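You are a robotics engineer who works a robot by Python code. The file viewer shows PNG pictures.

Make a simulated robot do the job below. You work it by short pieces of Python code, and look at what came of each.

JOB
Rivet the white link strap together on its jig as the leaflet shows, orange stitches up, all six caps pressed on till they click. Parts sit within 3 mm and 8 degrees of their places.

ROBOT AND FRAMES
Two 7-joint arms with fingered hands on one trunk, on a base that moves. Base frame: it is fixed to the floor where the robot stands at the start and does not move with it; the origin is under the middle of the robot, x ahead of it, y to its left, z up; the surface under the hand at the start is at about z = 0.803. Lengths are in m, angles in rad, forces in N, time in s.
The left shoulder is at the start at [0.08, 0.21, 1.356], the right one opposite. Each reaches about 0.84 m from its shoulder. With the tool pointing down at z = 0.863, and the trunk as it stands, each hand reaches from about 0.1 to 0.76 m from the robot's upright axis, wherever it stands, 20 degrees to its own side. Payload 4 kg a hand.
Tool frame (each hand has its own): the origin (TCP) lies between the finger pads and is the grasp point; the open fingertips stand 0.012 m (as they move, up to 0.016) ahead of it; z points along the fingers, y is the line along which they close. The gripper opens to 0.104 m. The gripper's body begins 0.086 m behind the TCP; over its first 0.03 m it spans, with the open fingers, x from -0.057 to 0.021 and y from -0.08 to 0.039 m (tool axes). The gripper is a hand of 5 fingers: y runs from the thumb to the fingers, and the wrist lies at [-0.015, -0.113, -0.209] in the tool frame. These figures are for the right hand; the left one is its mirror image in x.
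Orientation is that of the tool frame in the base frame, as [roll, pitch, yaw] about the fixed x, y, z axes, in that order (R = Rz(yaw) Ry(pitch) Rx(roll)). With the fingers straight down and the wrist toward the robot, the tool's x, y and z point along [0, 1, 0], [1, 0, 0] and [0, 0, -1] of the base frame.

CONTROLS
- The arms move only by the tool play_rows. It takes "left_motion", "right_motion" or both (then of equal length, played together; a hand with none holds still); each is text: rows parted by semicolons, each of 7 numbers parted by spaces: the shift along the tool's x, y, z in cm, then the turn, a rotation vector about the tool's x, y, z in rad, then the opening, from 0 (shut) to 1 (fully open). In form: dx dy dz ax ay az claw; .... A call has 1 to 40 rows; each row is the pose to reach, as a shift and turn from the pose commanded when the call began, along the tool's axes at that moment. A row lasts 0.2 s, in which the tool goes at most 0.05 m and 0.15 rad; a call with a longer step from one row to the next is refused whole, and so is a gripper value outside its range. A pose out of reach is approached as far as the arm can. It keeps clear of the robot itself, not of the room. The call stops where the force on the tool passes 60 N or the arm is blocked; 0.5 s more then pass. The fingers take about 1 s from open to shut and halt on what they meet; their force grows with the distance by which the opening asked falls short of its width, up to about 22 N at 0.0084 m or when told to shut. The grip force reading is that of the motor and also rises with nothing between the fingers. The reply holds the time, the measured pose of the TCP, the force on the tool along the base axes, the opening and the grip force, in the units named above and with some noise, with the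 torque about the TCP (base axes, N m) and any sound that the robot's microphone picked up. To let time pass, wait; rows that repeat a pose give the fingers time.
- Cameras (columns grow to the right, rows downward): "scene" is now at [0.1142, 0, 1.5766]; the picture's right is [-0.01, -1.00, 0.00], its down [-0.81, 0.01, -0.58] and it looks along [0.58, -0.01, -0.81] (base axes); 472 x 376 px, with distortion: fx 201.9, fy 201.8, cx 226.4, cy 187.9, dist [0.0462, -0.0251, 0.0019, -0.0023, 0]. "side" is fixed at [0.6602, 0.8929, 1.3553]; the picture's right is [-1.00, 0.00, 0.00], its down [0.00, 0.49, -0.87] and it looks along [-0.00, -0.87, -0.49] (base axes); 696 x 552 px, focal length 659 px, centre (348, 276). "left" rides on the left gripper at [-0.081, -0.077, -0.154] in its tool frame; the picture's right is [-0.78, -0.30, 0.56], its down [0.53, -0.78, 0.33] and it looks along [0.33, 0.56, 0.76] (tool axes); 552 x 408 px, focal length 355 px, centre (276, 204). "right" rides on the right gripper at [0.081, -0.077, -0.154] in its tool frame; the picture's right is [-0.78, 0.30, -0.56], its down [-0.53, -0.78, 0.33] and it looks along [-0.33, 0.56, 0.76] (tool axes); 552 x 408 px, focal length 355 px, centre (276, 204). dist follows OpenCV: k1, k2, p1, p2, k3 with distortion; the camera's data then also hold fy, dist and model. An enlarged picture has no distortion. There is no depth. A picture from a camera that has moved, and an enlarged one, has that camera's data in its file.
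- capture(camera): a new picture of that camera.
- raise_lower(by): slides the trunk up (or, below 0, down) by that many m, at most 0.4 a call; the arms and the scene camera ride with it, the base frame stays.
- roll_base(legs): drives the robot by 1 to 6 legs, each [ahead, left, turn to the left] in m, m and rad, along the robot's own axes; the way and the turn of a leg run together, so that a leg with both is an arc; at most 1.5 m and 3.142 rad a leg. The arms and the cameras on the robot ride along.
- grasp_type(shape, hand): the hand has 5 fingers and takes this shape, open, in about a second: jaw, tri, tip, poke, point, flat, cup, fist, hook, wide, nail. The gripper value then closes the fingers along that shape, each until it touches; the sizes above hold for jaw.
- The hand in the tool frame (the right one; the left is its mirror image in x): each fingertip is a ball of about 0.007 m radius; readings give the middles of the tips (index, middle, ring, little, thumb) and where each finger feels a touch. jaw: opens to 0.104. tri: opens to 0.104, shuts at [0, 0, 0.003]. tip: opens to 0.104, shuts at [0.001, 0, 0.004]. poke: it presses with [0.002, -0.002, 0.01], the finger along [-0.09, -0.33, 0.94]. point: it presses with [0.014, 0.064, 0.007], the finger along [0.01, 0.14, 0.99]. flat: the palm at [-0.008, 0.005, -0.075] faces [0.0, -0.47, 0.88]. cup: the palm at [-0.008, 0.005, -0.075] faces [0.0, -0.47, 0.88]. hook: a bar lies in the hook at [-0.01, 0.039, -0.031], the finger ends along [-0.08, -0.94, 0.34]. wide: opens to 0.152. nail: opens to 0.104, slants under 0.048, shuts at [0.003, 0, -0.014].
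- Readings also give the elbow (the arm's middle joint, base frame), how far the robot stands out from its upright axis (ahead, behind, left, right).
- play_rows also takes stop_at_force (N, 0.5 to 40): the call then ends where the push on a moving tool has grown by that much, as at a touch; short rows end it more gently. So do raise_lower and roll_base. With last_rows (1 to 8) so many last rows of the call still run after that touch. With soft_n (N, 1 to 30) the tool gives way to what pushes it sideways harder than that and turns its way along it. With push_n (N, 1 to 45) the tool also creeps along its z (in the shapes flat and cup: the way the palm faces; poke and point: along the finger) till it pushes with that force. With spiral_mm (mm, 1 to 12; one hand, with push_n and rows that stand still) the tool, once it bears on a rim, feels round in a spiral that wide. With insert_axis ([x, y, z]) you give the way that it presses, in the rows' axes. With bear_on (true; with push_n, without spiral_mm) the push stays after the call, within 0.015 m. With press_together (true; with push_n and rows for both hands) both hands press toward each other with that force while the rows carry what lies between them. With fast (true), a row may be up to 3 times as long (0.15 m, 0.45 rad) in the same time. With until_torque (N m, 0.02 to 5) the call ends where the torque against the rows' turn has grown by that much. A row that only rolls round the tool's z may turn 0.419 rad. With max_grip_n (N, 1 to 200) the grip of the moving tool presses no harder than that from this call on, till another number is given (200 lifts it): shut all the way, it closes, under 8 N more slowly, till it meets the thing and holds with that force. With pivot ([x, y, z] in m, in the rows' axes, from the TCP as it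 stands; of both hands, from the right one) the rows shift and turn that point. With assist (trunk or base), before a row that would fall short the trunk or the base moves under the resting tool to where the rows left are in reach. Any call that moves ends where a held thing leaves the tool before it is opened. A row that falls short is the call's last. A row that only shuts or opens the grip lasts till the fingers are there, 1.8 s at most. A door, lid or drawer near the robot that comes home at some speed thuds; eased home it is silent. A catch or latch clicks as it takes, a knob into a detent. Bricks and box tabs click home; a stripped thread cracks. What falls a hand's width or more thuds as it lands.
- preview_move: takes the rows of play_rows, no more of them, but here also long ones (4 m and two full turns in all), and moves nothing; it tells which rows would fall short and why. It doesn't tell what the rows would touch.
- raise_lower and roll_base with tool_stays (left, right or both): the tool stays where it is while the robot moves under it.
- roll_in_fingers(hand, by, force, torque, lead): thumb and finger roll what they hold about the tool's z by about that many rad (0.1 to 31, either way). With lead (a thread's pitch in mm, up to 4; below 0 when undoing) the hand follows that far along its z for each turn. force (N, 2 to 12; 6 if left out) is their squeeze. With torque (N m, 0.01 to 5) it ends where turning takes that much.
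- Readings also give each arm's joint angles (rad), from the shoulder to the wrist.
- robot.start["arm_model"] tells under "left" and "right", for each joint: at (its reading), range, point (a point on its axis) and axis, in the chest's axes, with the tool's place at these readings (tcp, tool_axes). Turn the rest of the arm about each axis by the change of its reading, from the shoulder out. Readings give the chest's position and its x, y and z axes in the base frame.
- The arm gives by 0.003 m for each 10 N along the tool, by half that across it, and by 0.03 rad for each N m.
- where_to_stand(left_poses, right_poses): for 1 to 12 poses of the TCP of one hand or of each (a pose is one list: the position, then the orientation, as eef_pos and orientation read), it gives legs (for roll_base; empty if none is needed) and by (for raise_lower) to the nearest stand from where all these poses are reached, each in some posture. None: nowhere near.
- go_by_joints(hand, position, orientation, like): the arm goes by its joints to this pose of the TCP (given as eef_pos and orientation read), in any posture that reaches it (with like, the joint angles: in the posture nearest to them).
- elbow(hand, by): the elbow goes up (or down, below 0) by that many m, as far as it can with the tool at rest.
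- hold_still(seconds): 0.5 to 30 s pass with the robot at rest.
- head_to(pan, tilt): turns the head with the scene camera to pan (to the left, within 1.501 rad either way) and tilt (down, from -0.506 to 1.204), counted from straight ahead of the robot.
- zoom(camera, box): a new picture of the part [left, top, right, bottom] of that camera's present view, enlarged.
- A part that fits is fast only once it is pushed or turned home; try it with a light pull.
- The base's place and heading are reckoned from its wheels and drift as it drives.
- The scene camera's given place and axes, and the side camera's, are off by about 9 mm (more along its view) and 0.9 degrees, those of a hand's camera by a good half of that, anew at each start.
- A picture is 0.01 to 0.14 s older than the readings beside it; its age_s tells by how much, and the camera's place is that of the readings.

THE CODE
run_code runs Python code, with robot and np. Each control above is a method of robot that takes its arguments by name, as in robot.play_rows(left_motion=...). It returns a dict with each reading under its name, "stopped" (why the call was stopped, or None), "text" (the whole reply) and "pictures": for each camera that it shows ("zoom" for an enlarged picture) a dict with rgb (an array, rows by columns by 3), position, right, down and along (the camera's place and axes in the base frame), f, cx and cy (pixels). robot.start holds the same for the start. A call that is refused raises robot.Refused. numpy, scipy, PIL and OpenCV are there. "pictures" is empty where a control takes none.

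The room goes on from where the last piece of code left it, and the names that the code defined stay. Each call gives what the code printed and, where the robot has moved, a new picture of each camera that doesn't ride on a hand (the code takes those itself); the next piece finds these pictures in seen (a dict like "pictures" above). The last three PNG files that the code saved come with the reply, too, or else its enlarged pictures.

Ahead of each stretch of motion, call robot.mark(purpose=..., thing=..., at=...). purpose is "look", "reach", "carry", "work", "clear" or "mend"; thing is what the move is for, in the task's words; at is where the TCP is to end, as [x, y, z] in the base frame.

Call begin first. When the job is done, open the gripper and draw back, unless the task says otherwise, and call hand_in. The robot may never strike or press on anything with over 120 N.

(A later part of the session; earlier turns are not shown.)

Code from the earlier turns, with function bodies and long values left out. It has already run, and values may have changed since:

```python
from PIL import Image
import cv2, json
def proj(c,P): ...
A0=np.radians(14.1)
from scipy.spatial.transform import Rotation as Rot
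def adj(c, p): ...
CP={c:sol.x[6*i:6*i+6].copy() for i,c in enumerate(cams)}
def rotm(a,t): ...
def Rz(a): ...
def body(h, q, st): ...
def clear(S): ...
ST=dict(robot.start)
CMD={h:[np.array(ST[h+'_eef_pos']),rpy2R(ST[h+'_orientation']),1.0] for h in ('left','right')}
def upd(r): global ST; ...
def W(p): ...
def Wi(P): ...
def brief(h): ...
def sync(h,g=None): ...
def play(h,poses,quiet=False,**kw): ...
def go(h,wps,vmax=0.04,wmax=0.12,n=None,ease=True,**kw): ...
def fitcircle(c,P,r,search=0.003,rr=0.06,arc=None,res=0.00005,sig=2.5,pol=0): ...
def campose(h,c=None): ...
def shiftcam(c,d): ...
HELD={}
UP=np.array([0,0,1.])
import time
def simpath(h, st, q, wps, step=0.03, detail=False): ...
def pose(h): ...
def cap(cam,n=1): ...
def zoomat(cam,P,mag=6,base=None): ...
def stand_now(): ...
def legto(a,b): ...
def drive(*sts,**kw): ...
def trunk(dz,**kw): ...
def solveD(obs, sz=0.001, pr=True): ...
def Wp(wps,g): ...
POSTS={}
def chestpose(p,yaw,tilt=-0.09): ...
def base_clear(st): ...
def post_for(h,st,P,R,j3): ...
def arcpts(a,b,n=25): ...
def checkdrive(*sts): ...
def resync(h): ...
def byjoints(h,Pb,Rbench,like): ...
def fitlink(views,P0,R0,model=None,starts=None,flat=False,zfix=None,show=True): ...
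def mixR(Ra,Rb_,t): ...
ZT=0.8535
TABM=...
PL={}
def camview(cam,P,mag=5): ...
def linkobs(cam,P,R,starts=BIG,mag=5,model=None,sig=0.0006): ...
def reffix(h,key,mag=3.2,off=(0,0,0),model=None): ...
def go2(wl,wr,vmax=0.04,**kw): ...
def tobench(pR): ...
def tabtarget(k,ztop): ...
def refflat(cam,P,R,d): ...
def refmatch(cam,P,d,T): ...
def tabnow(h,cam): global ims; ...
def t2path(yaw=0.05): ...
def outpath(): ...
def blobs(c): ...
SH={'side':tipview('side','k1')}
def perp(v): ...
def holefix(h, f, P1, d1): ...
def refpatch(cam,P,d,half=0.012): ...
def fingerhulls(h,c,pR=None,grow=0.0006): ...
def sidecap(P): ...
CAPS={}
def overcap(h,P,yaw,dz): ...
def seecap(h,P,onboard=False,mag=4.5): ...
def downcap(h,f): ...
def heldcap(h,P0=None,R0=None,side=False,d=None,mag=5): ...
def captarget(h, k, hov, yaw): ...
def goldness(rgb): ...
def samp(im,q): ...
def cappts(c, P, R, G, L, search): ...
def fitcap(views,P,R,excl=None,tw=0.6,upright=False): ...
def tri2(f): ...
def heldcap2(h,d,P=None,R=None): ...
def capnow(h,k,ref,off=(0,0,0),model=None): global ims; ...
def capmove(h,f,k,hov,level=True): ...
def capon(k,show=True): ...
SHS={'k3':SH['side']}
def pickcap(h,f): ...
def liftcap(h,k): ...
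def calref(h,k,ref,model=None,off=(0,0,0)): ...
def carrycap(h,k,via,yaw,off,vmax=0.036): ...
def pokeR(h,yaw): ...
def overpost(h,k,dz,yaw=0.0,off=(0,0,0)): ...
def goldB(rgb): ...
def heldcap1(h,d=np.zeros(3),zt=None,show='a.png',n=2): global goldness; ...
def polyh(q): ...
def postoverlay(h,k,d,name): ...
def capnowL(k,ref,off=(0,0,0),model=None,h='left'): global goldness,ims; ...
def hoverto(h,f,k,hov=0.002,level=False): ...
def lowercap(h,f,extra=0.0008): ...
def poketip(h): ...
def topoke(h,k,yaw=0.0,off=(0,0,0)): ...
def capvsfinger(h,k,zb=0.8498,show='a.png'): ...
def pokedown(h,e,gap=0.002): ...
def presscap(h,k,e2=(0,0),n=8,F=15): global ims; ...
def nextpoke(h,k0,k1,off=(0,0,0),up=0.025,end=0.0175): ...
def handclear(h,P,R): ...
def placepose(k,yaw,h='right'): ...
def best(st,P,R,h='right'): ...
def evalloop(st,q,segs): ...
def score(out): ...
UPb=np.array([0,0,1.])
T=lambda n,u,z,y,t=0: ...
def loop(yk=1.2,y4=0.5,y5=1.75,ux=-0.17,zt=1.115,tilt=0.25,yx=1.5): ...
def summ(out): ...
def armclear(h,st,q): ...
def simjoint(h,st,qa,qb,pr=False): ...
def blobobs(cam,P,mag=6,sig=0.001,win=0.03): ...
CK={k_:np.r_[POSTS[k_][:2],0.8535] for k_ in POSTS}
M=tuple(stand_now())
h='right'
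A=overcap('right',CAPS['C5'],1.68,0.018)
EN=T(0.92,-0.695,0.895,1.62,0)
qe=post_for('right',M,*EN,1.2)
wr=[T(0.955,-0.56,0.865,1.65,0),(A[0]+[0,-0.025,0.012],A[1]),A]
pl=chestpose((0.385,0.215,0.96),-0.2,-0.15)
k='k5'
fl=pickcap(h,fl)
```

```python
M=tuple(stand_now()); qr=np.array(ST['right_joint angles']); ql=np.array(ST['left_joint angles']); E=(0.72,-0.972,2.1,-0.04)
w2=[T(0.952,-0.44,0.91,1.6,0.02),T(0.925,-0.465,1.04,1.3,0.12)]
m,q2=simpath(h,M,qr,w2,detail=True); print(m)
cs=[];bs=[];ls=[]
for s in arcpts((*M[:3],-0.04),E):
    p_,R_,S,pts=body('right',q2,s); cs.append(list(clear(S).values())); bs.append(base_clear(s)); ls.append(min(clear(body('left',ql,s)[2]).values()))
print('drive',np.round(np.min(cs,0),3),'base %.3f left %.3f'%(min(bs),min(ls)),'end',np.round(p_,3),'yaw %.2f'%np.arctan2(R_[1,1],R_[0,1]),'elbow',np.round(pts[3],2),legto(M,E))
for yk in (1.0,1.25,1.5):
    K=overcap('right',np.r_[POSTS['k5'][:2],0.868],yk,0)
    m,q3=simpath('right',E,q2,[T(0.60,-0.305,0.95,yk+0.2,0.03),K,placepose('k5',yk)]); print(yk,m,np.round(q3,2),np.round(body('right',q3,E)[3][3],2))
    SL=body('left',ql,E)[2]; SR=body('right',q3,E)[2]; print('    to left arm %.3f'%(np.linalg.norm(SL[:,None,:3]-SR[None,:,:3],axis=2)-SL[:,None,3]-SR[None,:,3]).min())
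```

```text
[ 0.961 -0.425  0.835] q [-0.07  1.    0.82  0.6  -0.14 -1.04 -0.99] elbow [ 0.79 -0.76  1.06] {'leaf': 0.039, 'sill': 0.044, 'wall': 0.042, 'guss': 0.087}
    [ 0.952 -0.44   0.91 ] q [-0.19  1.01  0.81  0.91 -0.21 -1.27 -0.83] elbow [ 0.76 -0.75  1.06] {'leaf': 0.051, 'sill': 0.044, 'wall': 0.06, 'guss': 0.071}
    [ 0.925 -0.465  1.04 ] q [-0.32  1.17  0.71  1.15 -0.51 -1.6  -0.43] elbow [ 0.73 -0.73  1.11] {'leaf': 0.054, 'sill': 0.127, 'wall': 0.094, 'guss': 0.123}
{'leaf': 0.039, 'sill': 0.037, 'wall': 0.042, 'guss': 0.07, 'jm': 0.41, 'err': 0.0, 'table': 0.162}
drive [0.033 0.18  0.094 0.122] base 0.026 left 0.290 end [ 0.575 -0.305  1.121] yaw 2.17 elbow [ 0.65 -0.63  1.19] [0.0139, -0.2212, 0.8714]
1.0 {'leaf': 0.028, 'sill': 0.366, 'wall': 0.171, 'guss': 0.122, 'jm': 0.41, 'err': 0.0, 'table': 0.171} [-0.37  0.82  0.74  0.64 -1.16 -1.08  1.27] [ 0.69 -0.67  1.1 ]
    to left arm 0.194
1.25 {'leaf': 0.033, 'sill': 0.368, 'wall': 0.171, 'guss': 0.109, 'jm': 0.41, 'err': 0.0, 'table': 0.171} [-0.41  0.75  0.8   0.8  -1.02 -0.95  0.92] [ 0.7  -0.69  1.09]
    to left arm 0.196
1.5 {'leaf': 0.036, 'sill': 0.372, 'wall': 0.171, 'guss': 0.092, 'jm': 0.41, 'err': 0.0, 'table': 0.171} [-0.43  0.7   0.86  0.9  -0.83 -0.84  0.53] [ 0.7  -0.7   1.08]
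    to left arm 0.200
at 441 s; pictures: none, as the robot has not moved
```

```python
robot.mark(purpose='carry',thing='cap',at=list(np.r_[POSTS[k][:2],0.843]))
go(h,Wp(w2,0),vmax=0.035)
trunk(-0.04); brief(h)
f=heldcap1(h,zt=-0.0068); checkdrive(E[:3])
```

```text
right t 442.8 bench [ 0.9256 -0.464   1.0396] rot [-0.082  0.104  1.305] err [ 0.3  1.1 -0.4] gap 0.0102 gf 2.7 F [-0.4, 0.5, 0.0] stop None
   q [-0.309, 1.166, 0.696, 1.159, -0.497, -1.611, -0.438] tips [0.0038, 0.0119, -0.0127] [0.0029, -0.0147, -0.0137] chest z 1.233
    ['right_touch: [[0.0038, 0.0069, -0.013], -, -, -, [0.0043, -0.0086, -0.0144]]', "right joints allow a turn about the tool's z of: [1.745, -1.222]"]
trunk [ 0.508 -1.005  1.229 -0.039] None
right t 444.4 bench [ 0.9254 -0.4647  1.1201] rot [-0.083  0.105  1.306] err [0. 0. 0.] gap 0.0102 gf 2.9 F [-0.5, -0.7, -0.4] stop None
   q [-0.319, 1.171, 0.719, 1.157, -0.513, -1.602, -0.449] tips [0.0038, 0.0119, -0.0127] [0.0029, -0.0147, -0.0137] chest z 1.3172
    ['right_touch: [[0.0036, 0.0074, -0.0128], -, -, -, [0.004, -0.0092, -0.0139]]']
   cap in tool [ 5.1  -1.43 -6.8 ] tilt [0.015 0.13 ] med 0.027 [72]
{'base': 0.026, 'lleaf': 0.291, 'lsill': 0.608, 'lwall': 0.485, 'lguss': 0.319, 'ltable': 0.211, 'rleaf': 0.035, 'rsill': 0.182, 'rwall': 0.093, 'rguss': 0.123, 'rtable': 0.291}
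at 444 s; pictures: scene, side, a.png
```

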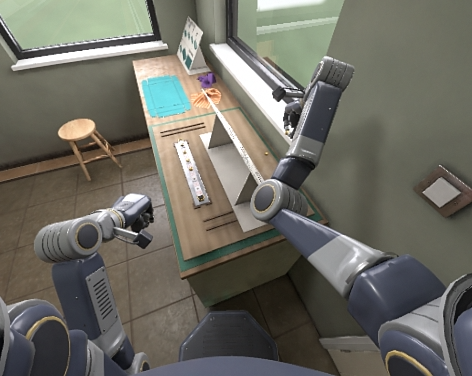

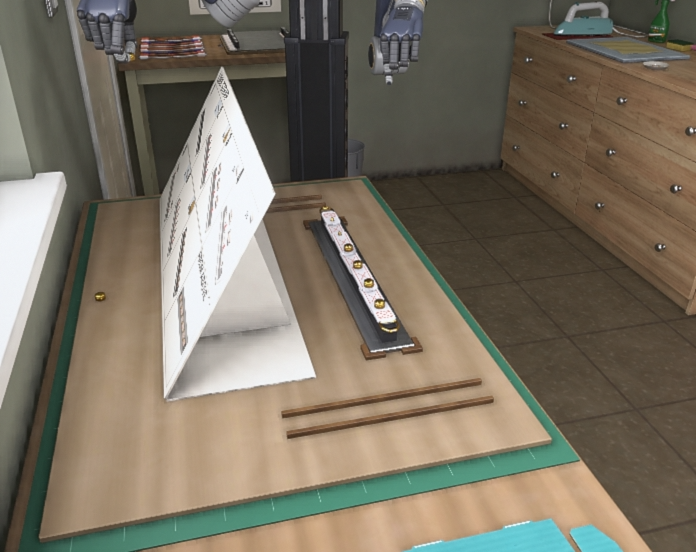

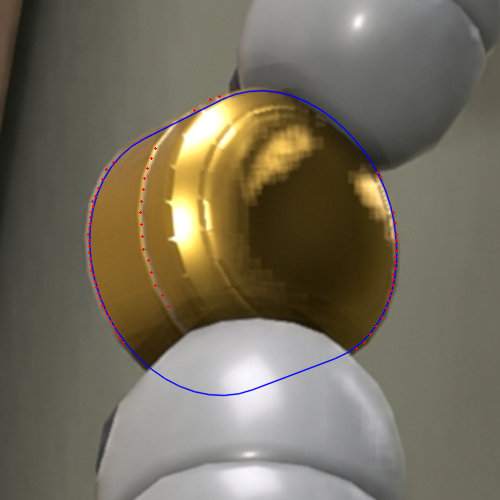

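```python
r=drive(E[:3]); print(r['text'][-200:]); brief(h)
Image.fromarray(cv2.resize(cap('scene')['rgb'],None,fx=2,fy=2,interpolation=cv2.INTER_CUBIC)).save('b.png'); Image.fromarray(cap('right')['rgb']).save('c.png')
ims=[]; obs=[]
obs+=blobobs('scene',CAPS['C4']+0.005*UP,sig=0.0015)
for k_ in ('k1','k2','k3','k4'): obs+=blobobs('scene',CK[k_],sig=0.0015)
Image.fromarray(np.hstack(ims)).save('a.png')
```

```text
legs [[0.0136, -0.2213, 0.8714]] stopped None stand [ 0.726 -0.972  2.089 -0.038] t 447.2
ds out: [0.706, 0.27, 0.304, 0.291]
chest position: [0.9681, -0.794, 1.318]
chest axes: [[-0.6599, 0.7513, -0.0022], [-0.7513, -0.6599, -0.0009], [-0.0021, 0.0011, 1.0]]
head pan, tilt: [-0.01, 0.944]
right t 447.2 bench [ 0.5873 -0.3036  1.1231] rot [-0.13   0.067  2.16 ] err [0. 0. 0.] gap 0.0101 gf 2.8 F [0.0, -0.5, 0.2] stop None
   q [-0.321, 1.171, 0.717, 1.162, -0.515, -1.602, -0.445] tips [0.0038, 0.0119, -0.0127] [0.0029, -0.0147, -0.0137] chest z 1.318
    ['right_touch: [[0.0036, 0.0069, -0.0131], -, -, -, [0.0047, -0.0094, -0.0139]]']
scene [ 1.007 -0.244  0.817] off 23.9 mm area 411
scene [ 0.607 -0.061  0.854] None
scene [ 0.607 -0.121  0.854] None
scene [ 0.607 -0.181  0.854] None
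scene [ 0.607 -0.241  0.854] None
at 447 s; pictures: scene, side, b.png, c.png, a.png
```

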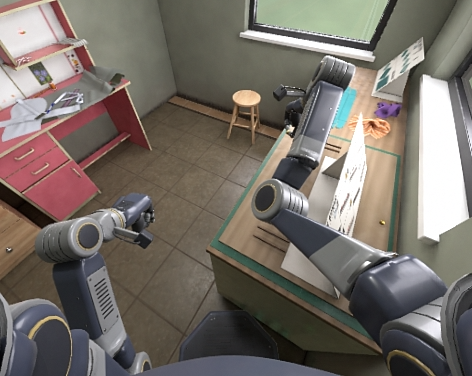

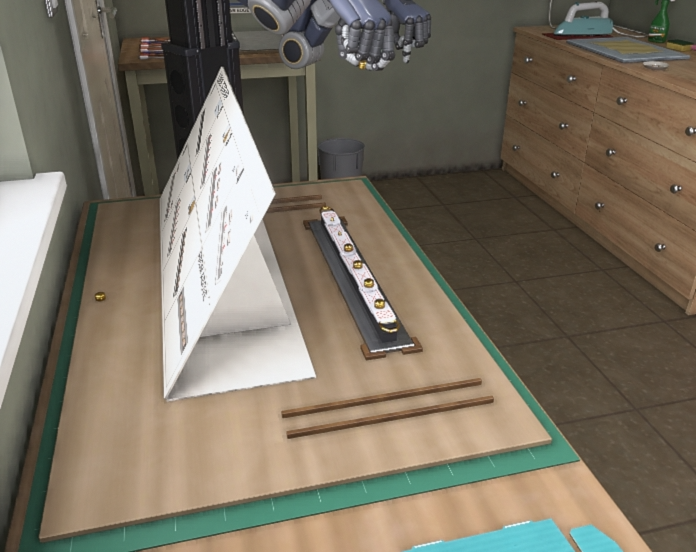

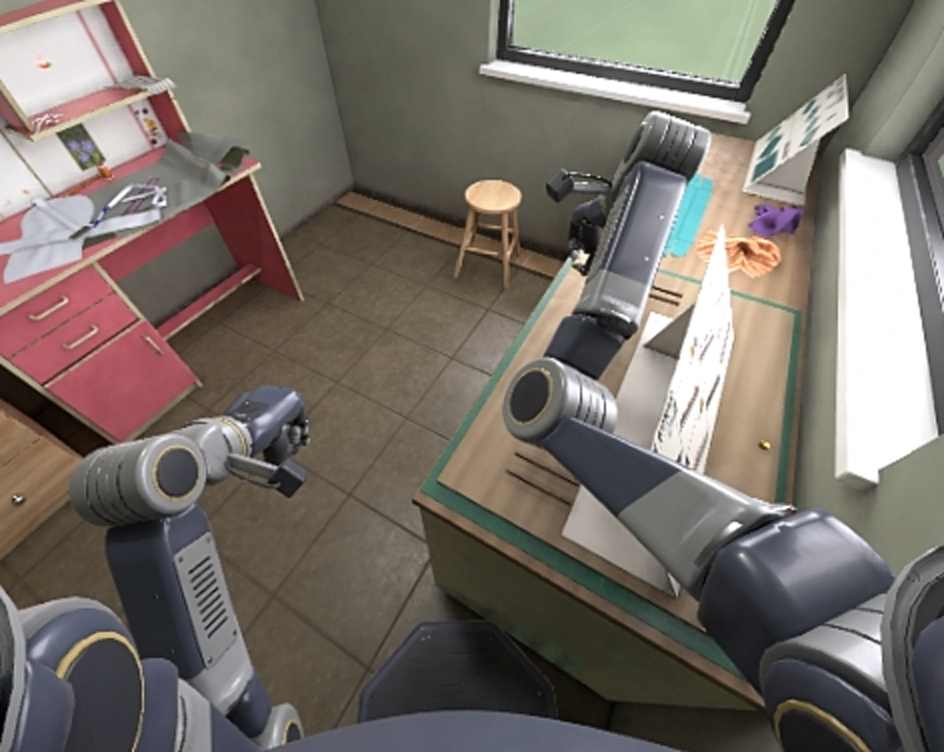

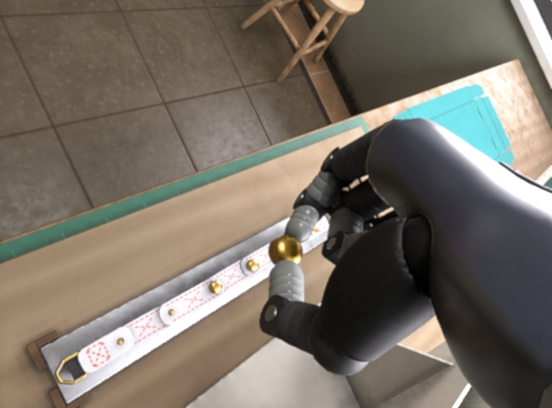

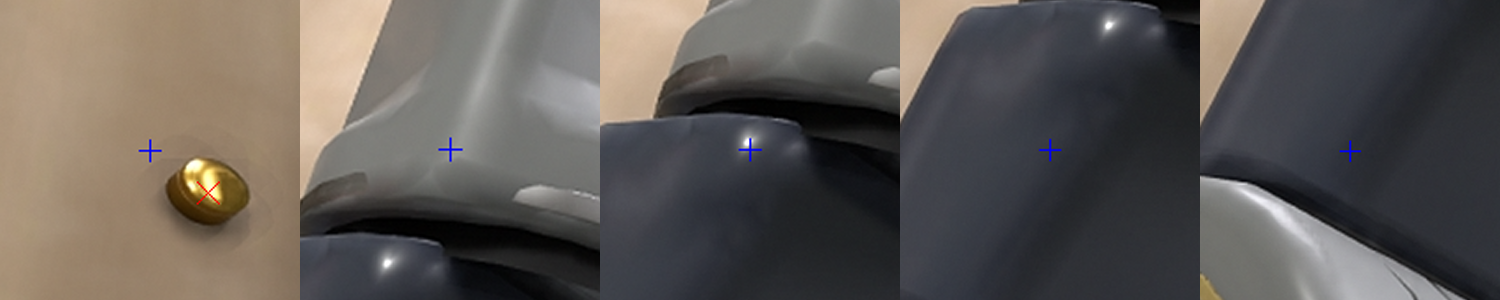

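```python
c=adj(cap('right'),CP['right'])
o2=[('right',c,np.array(px,float),P_,0.002) for px,P_ in (((216.5,287.5),CK['k4']),((252.5,266),CK['k3']),((171.5,312.5),CK['k5']-0.002*UP),((120.5,341.5),CK['k6']-0.002*UP))]
solveD(o2+obs[:1])
ims=[]; obs=blobobs('scene',CAPS['C4']+0.005*UP,sig=0.0015)
for k_ in ('k3','k4'): obs+=blobobs('right',CK[k_],sig=0.001)
Image.fromarray(np.hstack(ims)).save('a.png'); ims=[]
obs+=linkobs('right',*PL['k4'],starts=[(dx,dy,0,0) for dx in(-0.003,0,0.003) for dy in(-0.003,0,0.003)])
obs+=linkobs('right',*PL['k6'],model=TABM,starts=[(dx,dy,0,0) for dx in(-0.003,0,0.003) for dy in(-0.003,0,0.003)])
Image.fromarray(np.hstack(ims)).save('b.png')
solveD(obs); sync('left'); sync('right',0); print(np.round(Wi(pose(h)[0]),4))
```

```text
drift step [-10.4  -7.1] 0.0243 own [-0.  -0.2  0.   0.5 -0.1 -0.1  0.1  0.1 -0.1 -0.5  0.7  0.2] res [-0.5 -0.2  0.1 -0.7  0.3  0.2  0.   0.2  0.2  0.2] stand [ 0.7282 -0.9722  2.1137 -0.0383]
scene [ 1.007 -0.244  0.817] off 2.1 mm area 412
right [ 0.607 -0.181  0.854] off 1.6 mm area 190
right [ 0.607 -0.241  0.854] off 0.7 mm area 196
right [ 0.2 -2.1  0. ] n 24 e 0.08
right [ 0.3 -0.1  0. ] n 15 e 0.08
drift step [0.5 0.4] 0.0012 own [ 0.3 -0.4 -0.4  0.7  0.4 -0.2  0.1  0.2 -0.1 -0.8  0.8  0.5] res [ 0.2  0.3 -0.2 -0.6 -0.6  0.2  2.  -0.7 -1.2  0.6] stand [ 0.7289 -0.9719  2.1149 -0.0383]
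[ 0.573  -0.307   1.1231]
at 447 s; pictures: a.png, b.png
```

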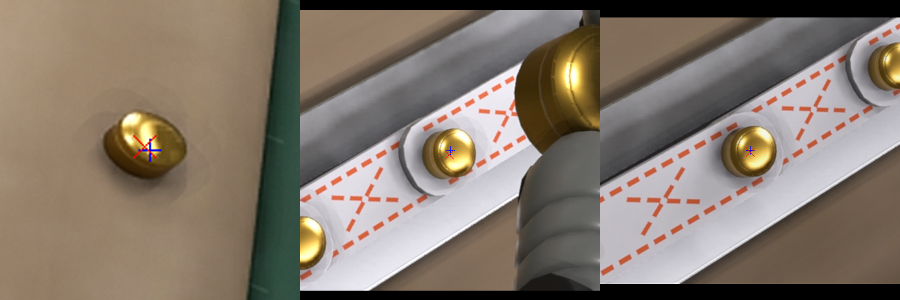

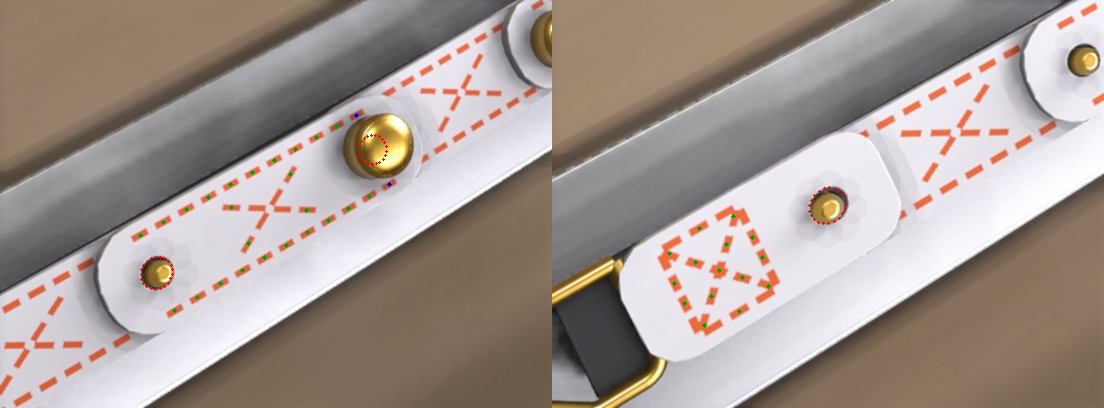

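```python
ims=[]; REL={}
tips={}
for k_ in ('k5','k6'):
    P=np.r_[POSTS[k_][:2],ZT]; c=adj(zoomat(h,P,8),CP[h]); g=fitcircle(c,P,0.0015,search=0.0025,rr=0.06,res=0.000025); tips[k_]=g['P']; ims.append(g['im']); print(k_,np.round(Rz(-A0)@(g['P']-P)*1000,2),g['s'])
Image.fromarray(np.hstack(ims)).save('a.png'); ims=[]
fits={}
for ref,mod in (('k4',None),('k5',None),('k6',TABM)):
    P0,R0=PL[ref]; c=camview(h,P0,6); ff=fitlink([c],P0,R0,flat=True,zfix=P0[2],starts=[(dx,dy,0,0) for dx in(-0.002,0,0.002) for dy in(-0.002,0,0.002)],model=mod); fits[ref]=(ff['P'],ff['R']); print(ref,np.round(Rz(-A0)@(ff['P']-P0)*1000,2),np.round(np.degrees(Rot.from_matrix(ff['R']@R0.T).as_rotvec()[2]),2))
E=tuple(stand_now()); qr=np.array(ST['right_joint angles'])
for yk in (0.7,0.9,1.1):
    K=overcap('right',np.r_[POSTS['k5'][:2],0.868],yk,0)
    m,q3=simpath('right',E,qr,[T(0.59,-0.305,0.96,yk+0.35,0.03),K,placepose('k5',yk)]); print(yk,m,np.round(q3,2),np.round(body('right',q3,E)[3][3],2))
```

```text
k5 [0.64 0.11 0.  ] 0.14800339908002522
k6 [ 0.84 -0.19  0.  ] 0.14473824742260155
   link [ 0.608  -0.271   0.8485] yaw -0.007 x up 0.1 y up -0.0 deg n 26 e 0.068
k4 [ 0.09 -1.88  0.  ] -1.81
   link [ 0.608  -0.3315  0.8443] yaw -0.002 x up 0.0 y up 0.0 deg n 16 e 0.093
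k5 [ 0.8  -0.52  0.  ] 0.62
   link [ 0.6072 -0.3609  0.8485] yaw -3.132 x up 0.0 y up 0.0 deg n 15 e 0.071
k6 [0.3  0.09 0.  ] 0.55
0.7 {'leaf': 0.032, 'sill': 0.367, 'wall': 0.165, 'guss': 0.13, 'jm': 0.181, 'err': 0.0, 'table': 0.171} [-0.24  0.99  0.69  0.28 -1.29 -1.23  1.71] [ 0.69 -0.63  1.14]
0.9 {'leaf': 0.025, 'sill': 0.366, 'wall': 0.165, 'guss': 0.125, 'jm': 0.405, 'err': 0.0, 'table': 0.171} [-0.33  0.88  0.73  0.53 -1.23 -1.13  1.43] [ 0.69 -0.66  1.12]
1.1 {'leaf': 0.027, 'sill': 0.367, 'wall': 0.165, 'guss': 0.117, 'jm': 0.405, 'err': 0.0, 'table': 0.171} [-0.38  0.8   0.77  0.69 -1.14 -1.02  1.16] [ 0.69 -0.68  1.1 ]
at 447 s; pictures: a.png
```

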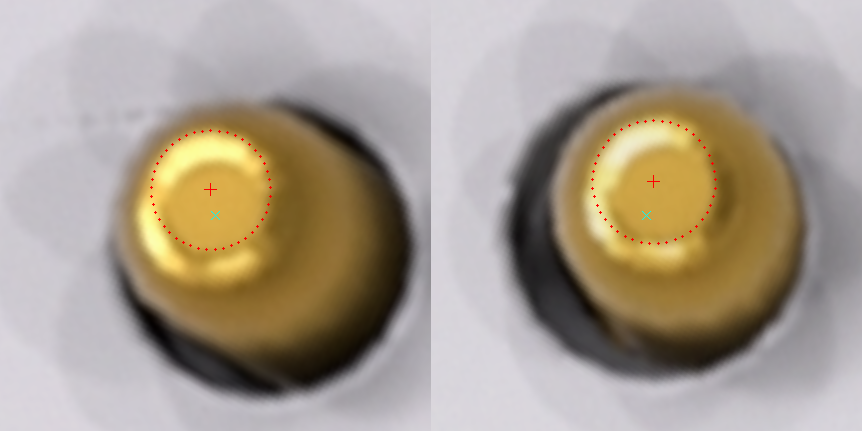

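```python
o5=Rz(A0)@np.array([0.0002,0.00025,0]); o6=Rz(A0)@np.array([0.0005,-0.0002,0])
PL['k4']=(fits['k4'][0]-o5,fits['k4'][1]); PL['k5']=(fits['k5'][0]-o5,fits['k5'][1]); PL['k5b']=(fits['k5'][0]-o6,fits['k5'][1]); PL['k6']=(fits['k6'][0]-o6,fits['k6'][1])
HELD[h]=(np.array([0.0043,-0.0013,-0.0068]),rotm([1,0,0],0.04)@np.diag([1,-1,-1.]))
for yk in (0.9,1.05):
  for hov in (0.02,0.05):
    pt,Rt=captarget(h,'k5',hov,yk); pt=Wi(pt); Rt=Rz(-A0)@Rt
    qe=post_for(h,E,pt,Rt,1.2); m,q3=simpath(h,E,qe,[(pt-(hov+0.004)*UPb,Rt)])
    print(yk,hov,np.round(qe,2),simjoint(h,E,qr,qe,pr=(hov==0.02)),m['leaf'],m['jm'])
```

```text
[ 0.576 -0.308  1.125] tilt 0.12 elbow [ 0.65 -0.63  1.19]
    [ 0.589 -0.303  1.063] tilt 0.22 elbow [ 0.65 -0.64  1.18]
    [ 0.603 -0.301  1.005] tilt 0.25 elbow [ 0.65 -0.65  1.17]
    [ 0.614 -0.3    0.953] tilt 0.21 elbow [ 0.65 -0.66  1.16]
    [ 0.619 -0.3    0.907] tilt 0.11 elbow [ 0.65 -0.67  1.15]
    [ 0.612 -0.302  0.867] tilt 0.04 elbow [ 0.65 -0.68  1.14]
0.9 0.02 [-0.48  0.97  1.2   0.63 -1.63 -1.05  1.37] {'leaf': 0.077, 'sill': 0.359, 'wall': 0.165, 'guss': 0.158, 'table': 0.189, 'zmin': 0.867, 'dev': 0.015} 0.063 0.427
0.9 0.05 [-0.52  0.99  1.2   0.74 -1.59 -1.09  1.28] {'leaf': 0.086, 'sill': 0.362, 'wall': 0.165, 'guss': 0.17, 'table': 0.219, 'zmin': 0.897, 'dev': 0.009} 0.062 0.427
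    [ 0.576 -0.308  1.125] tilt 0.12 elbow [ 0.65 -0.63  1.19]
    [ 0.586 -0.301  1.065] tilt 0.19 elbow [ 0.65 -0.64  1.18]
    [ 0.598 -0.298  1.008] tilt 0.21 elbow [ 0.65 -0.65  1.16]
    [ 0.609 -0.297  0.956] tilt 0.16 elbow [ 0.65 -0.67  1.15]
    [ 0.615 -0.297  0.91 ] tilt 0.08 elbow [ 0.65 -0.68  1.14]
    [ 0.612 -0.302  0.867] tilt 0.04 elbow [ 0.65 -0.7   1.13]
1.05 0.02 [-0.53  0.92  1.2   0.75 -1.51 -0.95  1.15] {'leaf': 0.077, 'sill': 0.363, 'wall': 0.165, 'guss': 0.149, 'table': 0.189, 'zmin': 0.867, 'dev': 0.012} 0.065 0.561
1.05 0.05 [-0.56  0.95  1.2   0.85 -1.47 -1.    1.07] {'leaf': 0.084, 'sill': 0.364, 'wall': 0.165, 'guss': 0.161, 'table': 0.219, 'zmin': 0.897, 'dev': 0.006} 0.064 0.561
at 447 s; pictures: none, as the robot has not moved
```

```python
pt,Rt=captarget(h,'k5',0.020,0.9); pt=Wi(pt); Rt=Rz(-A0)@Rt; qe=post_for(h,E,pt,Rt,1.2)
robot.mark(purpose='carry',thing='cap',at=list(np.r_[POSTS[k][:2],0.843]))
byjoints(h,pt,Rt,qe); time.sleep(0.3)
P=np.r_[POSTS[k][:2],ZT]
Image.fromarray(zoomat(h,P,2.5)['rgb']).save('a.png'); Image.fromarray(zoomat('side',P+0.01*UP,10)['rgb']).save('b.png'); Image.fromarray(camview('scene',P+0.01*UP)['rgb']).save('c.png')
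```

```text
right t 449.9 bench [ 0.6117 -0.303   0.8672] rot [ 0.019 -0.039  0.903] err [-0.3 -0.7  0.4] gap 0.0101 gf 3.0 F [-0.3, 0.3, 0.8] stop None
   q [-0.494, 0.958, 1.197, 0.668, -1.606, -1.042, 1.346] tips [0.0038, 0.0119, -0.0127] [0.003, -0.0153, -0.0151] chest z 1.3199
    ['right_touch: [[0.0035, 0.0067, -0.0145], -, -, -, [0.0035, -0.0087, -0.0142]]']
at 450 s; pictures: scene, side, a.png, b.png, c.png
```

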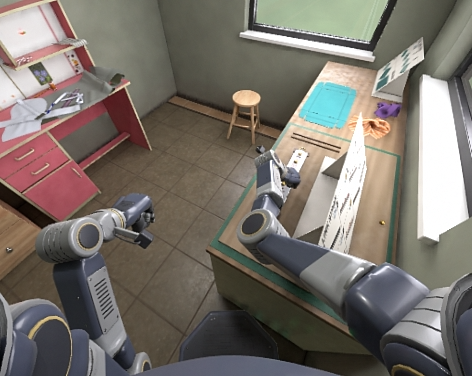

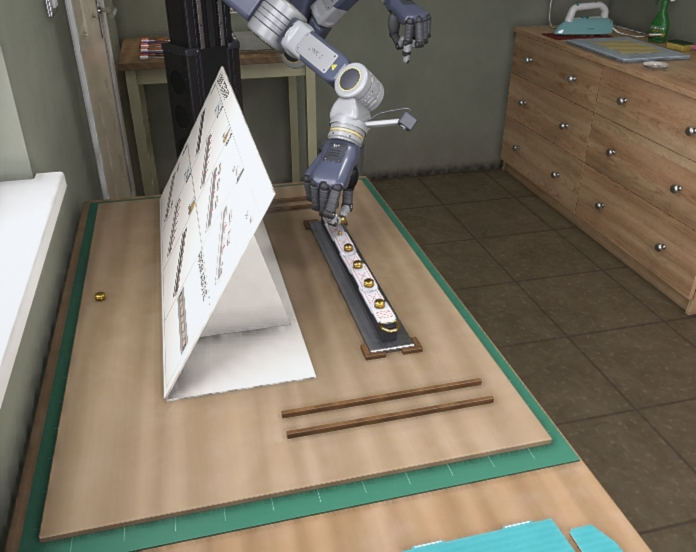

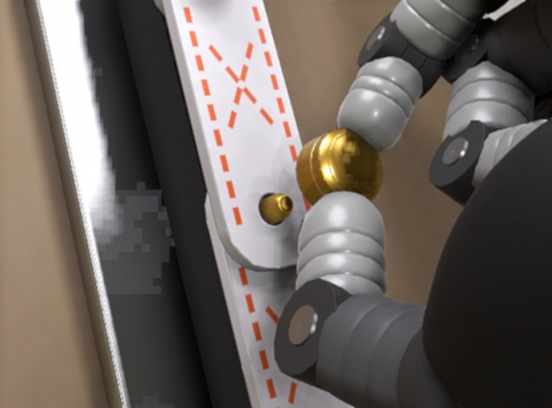

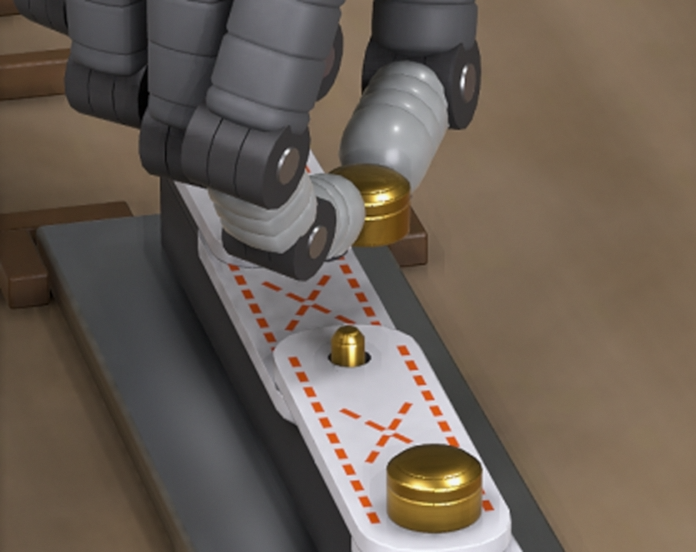

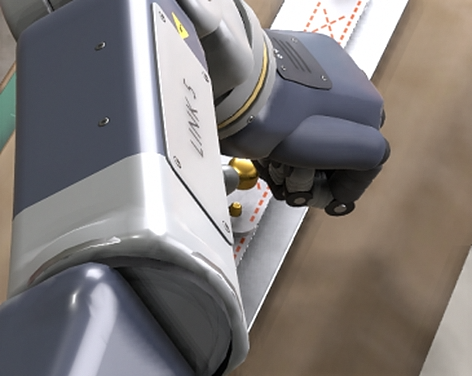

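```python
def capnowR(k,ref,off=(0,0,0),model=None,h='right',cut=-0.0005):
    global ims,goldness
    ims=[]; d=reffix(h,ref,off=off,model=model); Image.fromarray(ims[0]).save('c.png')
    p_,R_=campose(h); p_=p_+d; P=p_+R_@HELD[h][0]; R=R_@HELD[h][1]
    a=shiftcam(adj(zoomat(h,P-d+0.005*UP,6),CP[h]),d); b=shiftcam(adj(zoomat('side',P+0.005*UP,12),CP['side']),SH['side']); x=proj(b,P+cut*b['right'])[0]
    f=fitcap([a,b],P,R,excl=[fingerhulls(h,a,(p_,R_),grow=0.0003),[polyh([[0,0],[x,0],[x,560],[0,560]])]],tw=0.8)
    f['P'],res=tri2(f); HELD[h]=(R_.T@(f['P']-p_),R_.T@f['R']); f['e']=f['P']-np.r_[POSTS[k][:2],ZT]
    print('   cap in tool',np.round(HELD[h][0]*1000,2),'tilt',np.round(f['tilt'][:2],3),'med %.3f'%f['med'],f['n'],'rays',res,'\n   cap - tip',np.round(Rz(-A0)@f['e']*1000,2))
    Image.fromarray(f['im']).save('a.png'); postoverlay(h,k,d,'b.png'); return f
f=capnowR(k,'k4'); f=capnowR(k,'k4')
```

```text
link [ 0.6093 -0.2716  0.8498] yaw -0.007 x up -0.2 y up -0.0 deg n 22 e 0.051
   ref shift [-1.57  0.35 -1.25] turn [-0.24 -0.01 -0.  ]
   cap in tool [ 5.07 -1.24 -6.55] tilt [-0.034  0.   ] med 0.032 [80, 50] rays [0.07, 0.07] 
   cap - tip [-2.37  0.94 19.69]
   link [ 0.6093 -0.2717  0.8498] yaw -0.008 x up -0.2 y up -0.0 deg n 23 e 0.050
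   ref shift [-1.54  0.37 -1.28] turn [-0.24  0.01 -0.01]
   cap in tool [ 5.1  -1.25 -6.59] tilt [-0.033 -0.   ] med 0.031 [81, 51] rays [0.08, 0.08] 
   cap - tip [-2.38  0.96 19.69]
at 450 s; pictures: c.png, a.png, b.png
```

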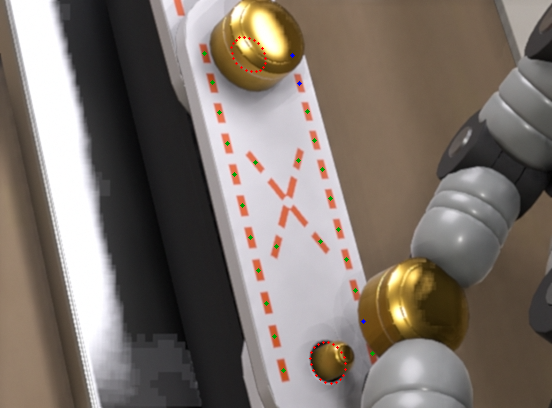

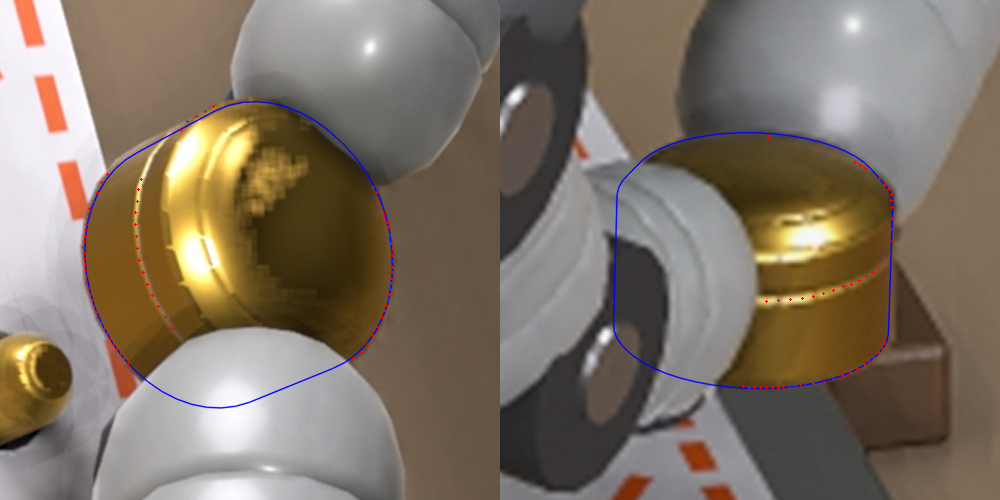

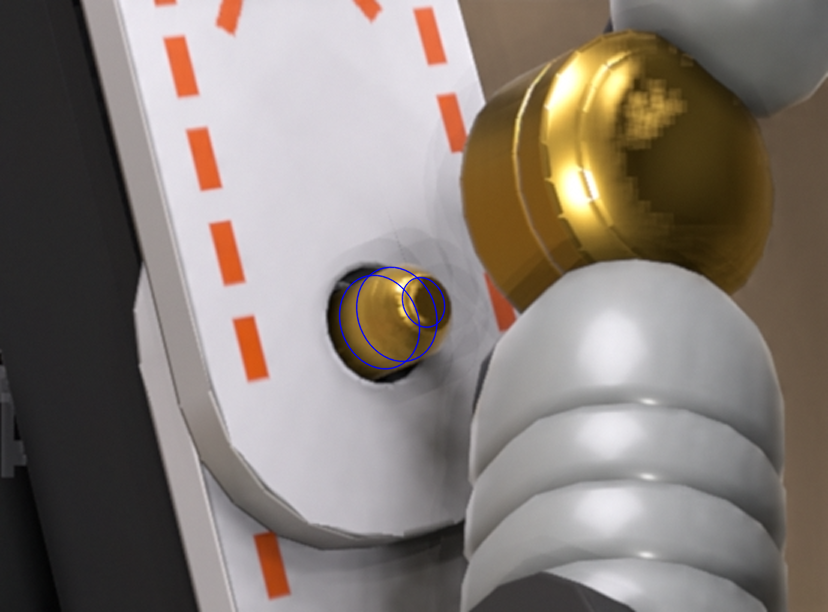

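```python
def hoverto(h,f,k,hov=0.003,lev=0.8,gain=0.8):
    p1,R1=capmove(h,f,k,hov,level=True); R1=mixR(CMD[h][1],R1,lev); robot.mark(purpose='carry',thing='cap',at=list(p1-0.007*UP)); p0,R0_,_=CMD[h]
    play(h,[(p0+(p1-p0)*np.array([t1*gain,t1*gain,t2]),mixR(R0_,R1,t1),0) for t1,t2 in ((0.4,0.2),(0.85,0.55),(1,0.85),(1,1))]); time.sleep(0.35)
hoverto(h,f,k,gain=0.9); f=capnowR(k,'k4')
```

```text
right t 451.2 bench [ 0.6153 -0.3027  0.8497] rot [ 0.028 -0.013  0.898] err [ 1.   0.8 -0.2] gap 0.0101 gf 3.0 F [0.7, 0.7, -0.7] stop None
   q [-0.475, 0.935, 1.196, 0.642, -1.588, -1.009, 1.377] tips [0.0038, 0.0119, -0.0127] [0.003, -0.0153, -0.0151] chest z 1.3199
    ['right_touch: [[0.0047, 0.007, -0.0135], -, -, -, [0.004, -0.0097, -0.0148]]', "right joints allow a turn about the tool's z of: [0.349, -2.443]"]
   link [ 0.6083 -0.2702  0.8475] yaw -0.005 x up 0.1 y up -0.0 deg n 22 e 0.075
   ref shift [-0.54 -1.11  1.01] turn [ 0.04 -0.03  0.14]
   cap in tool [ 4.95 -1.06 -6.28] tilt [-0.002  0.005] med 0.040 [79, 54] rays [0.1, 0.1] 
   cap - tip [-0.18 -0.33  2.9 ]
at 451 s; pictures: scene, side, c.png, a.png, b.png
```

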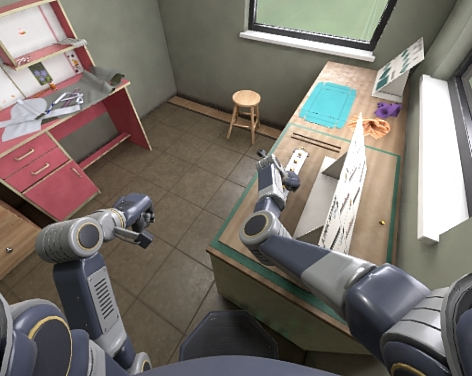

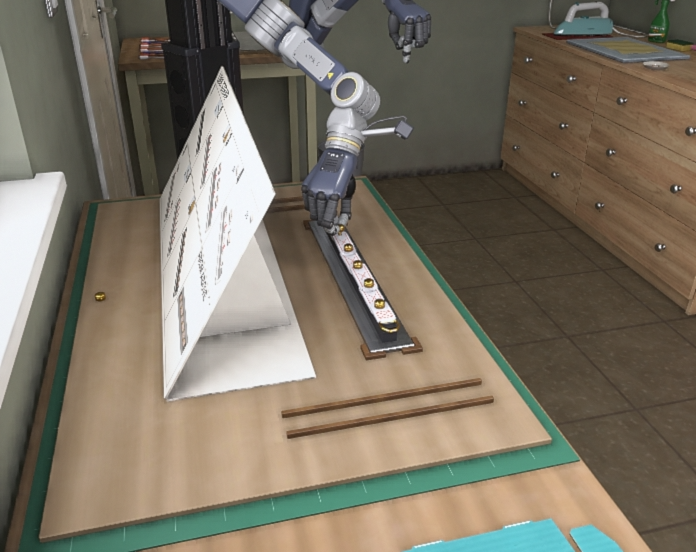

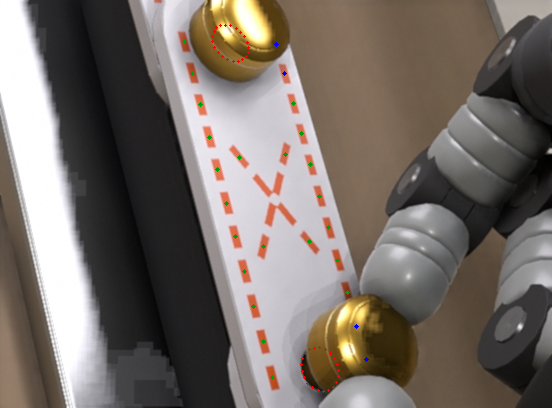

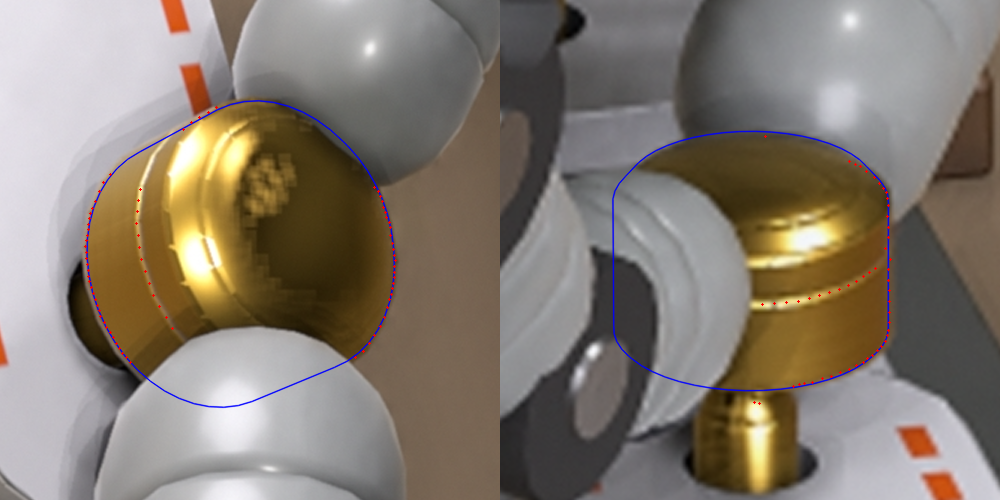

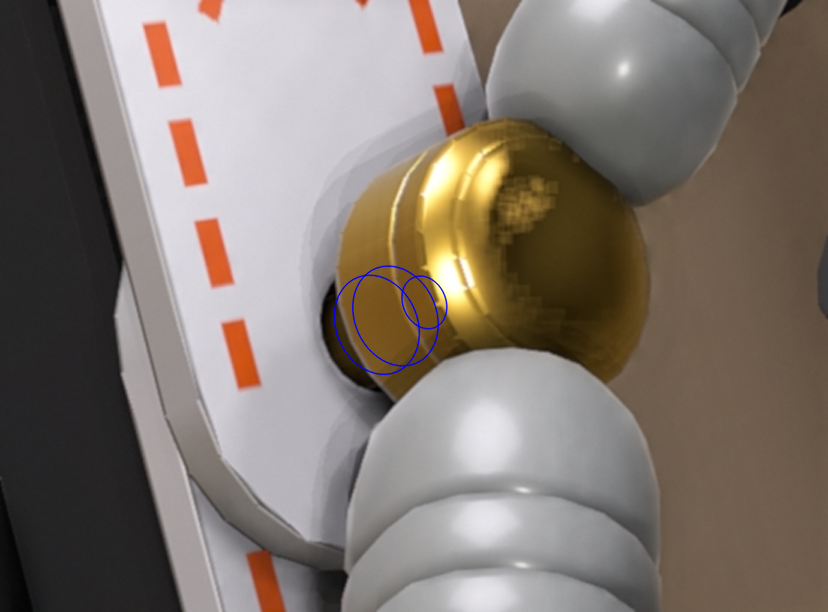

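```python
lowercap(h,f,extra=0.0005); f=capnowR(k,'k4')
```

```text
right t 452.5 bench [ 0.6144 -0.3019  0.843 ] rot [ 0.029 -0.015  0.898] err [-0.1  1.1 -0.2] gap 0.0101 gf 2.9 F [-0.3, 0.2, 0.5] stop None
   q [-0.457, 0.93, 1.183, 0.607, -1.595, -1.002, 1.403] tips [0.0038, 0.0119, -0.0127] [0.003, -0.0153, -0.0151] chest z 1.3199
    ['right_touch: [[0.004, 0.007, -0.0144], -, -, -, [0.0038, -0.0091, -0.0143]]', "right joints allow a turn about the tool's z of: [0.349, -2.443]"]
   link [ 0.6094 -0.2707  0.8473] yaw -0.007 x up -0.1 y up -0.1 deg n 19 e 0.054
   ref shift [-1.68 -0.59  1.25] turn [-0.18 -0.06  0.04]
   cap in tool [ 4.88 -1.14 -6.7 ] tilt [-0.023  0.02 ] med 0.030 [78, 59] rays [0.08, 0.08] 
   cap - tip [-0.08 -0.02 -3.83]
at 452 s; pictures: scene, side, c.png, a.png, b.png
```

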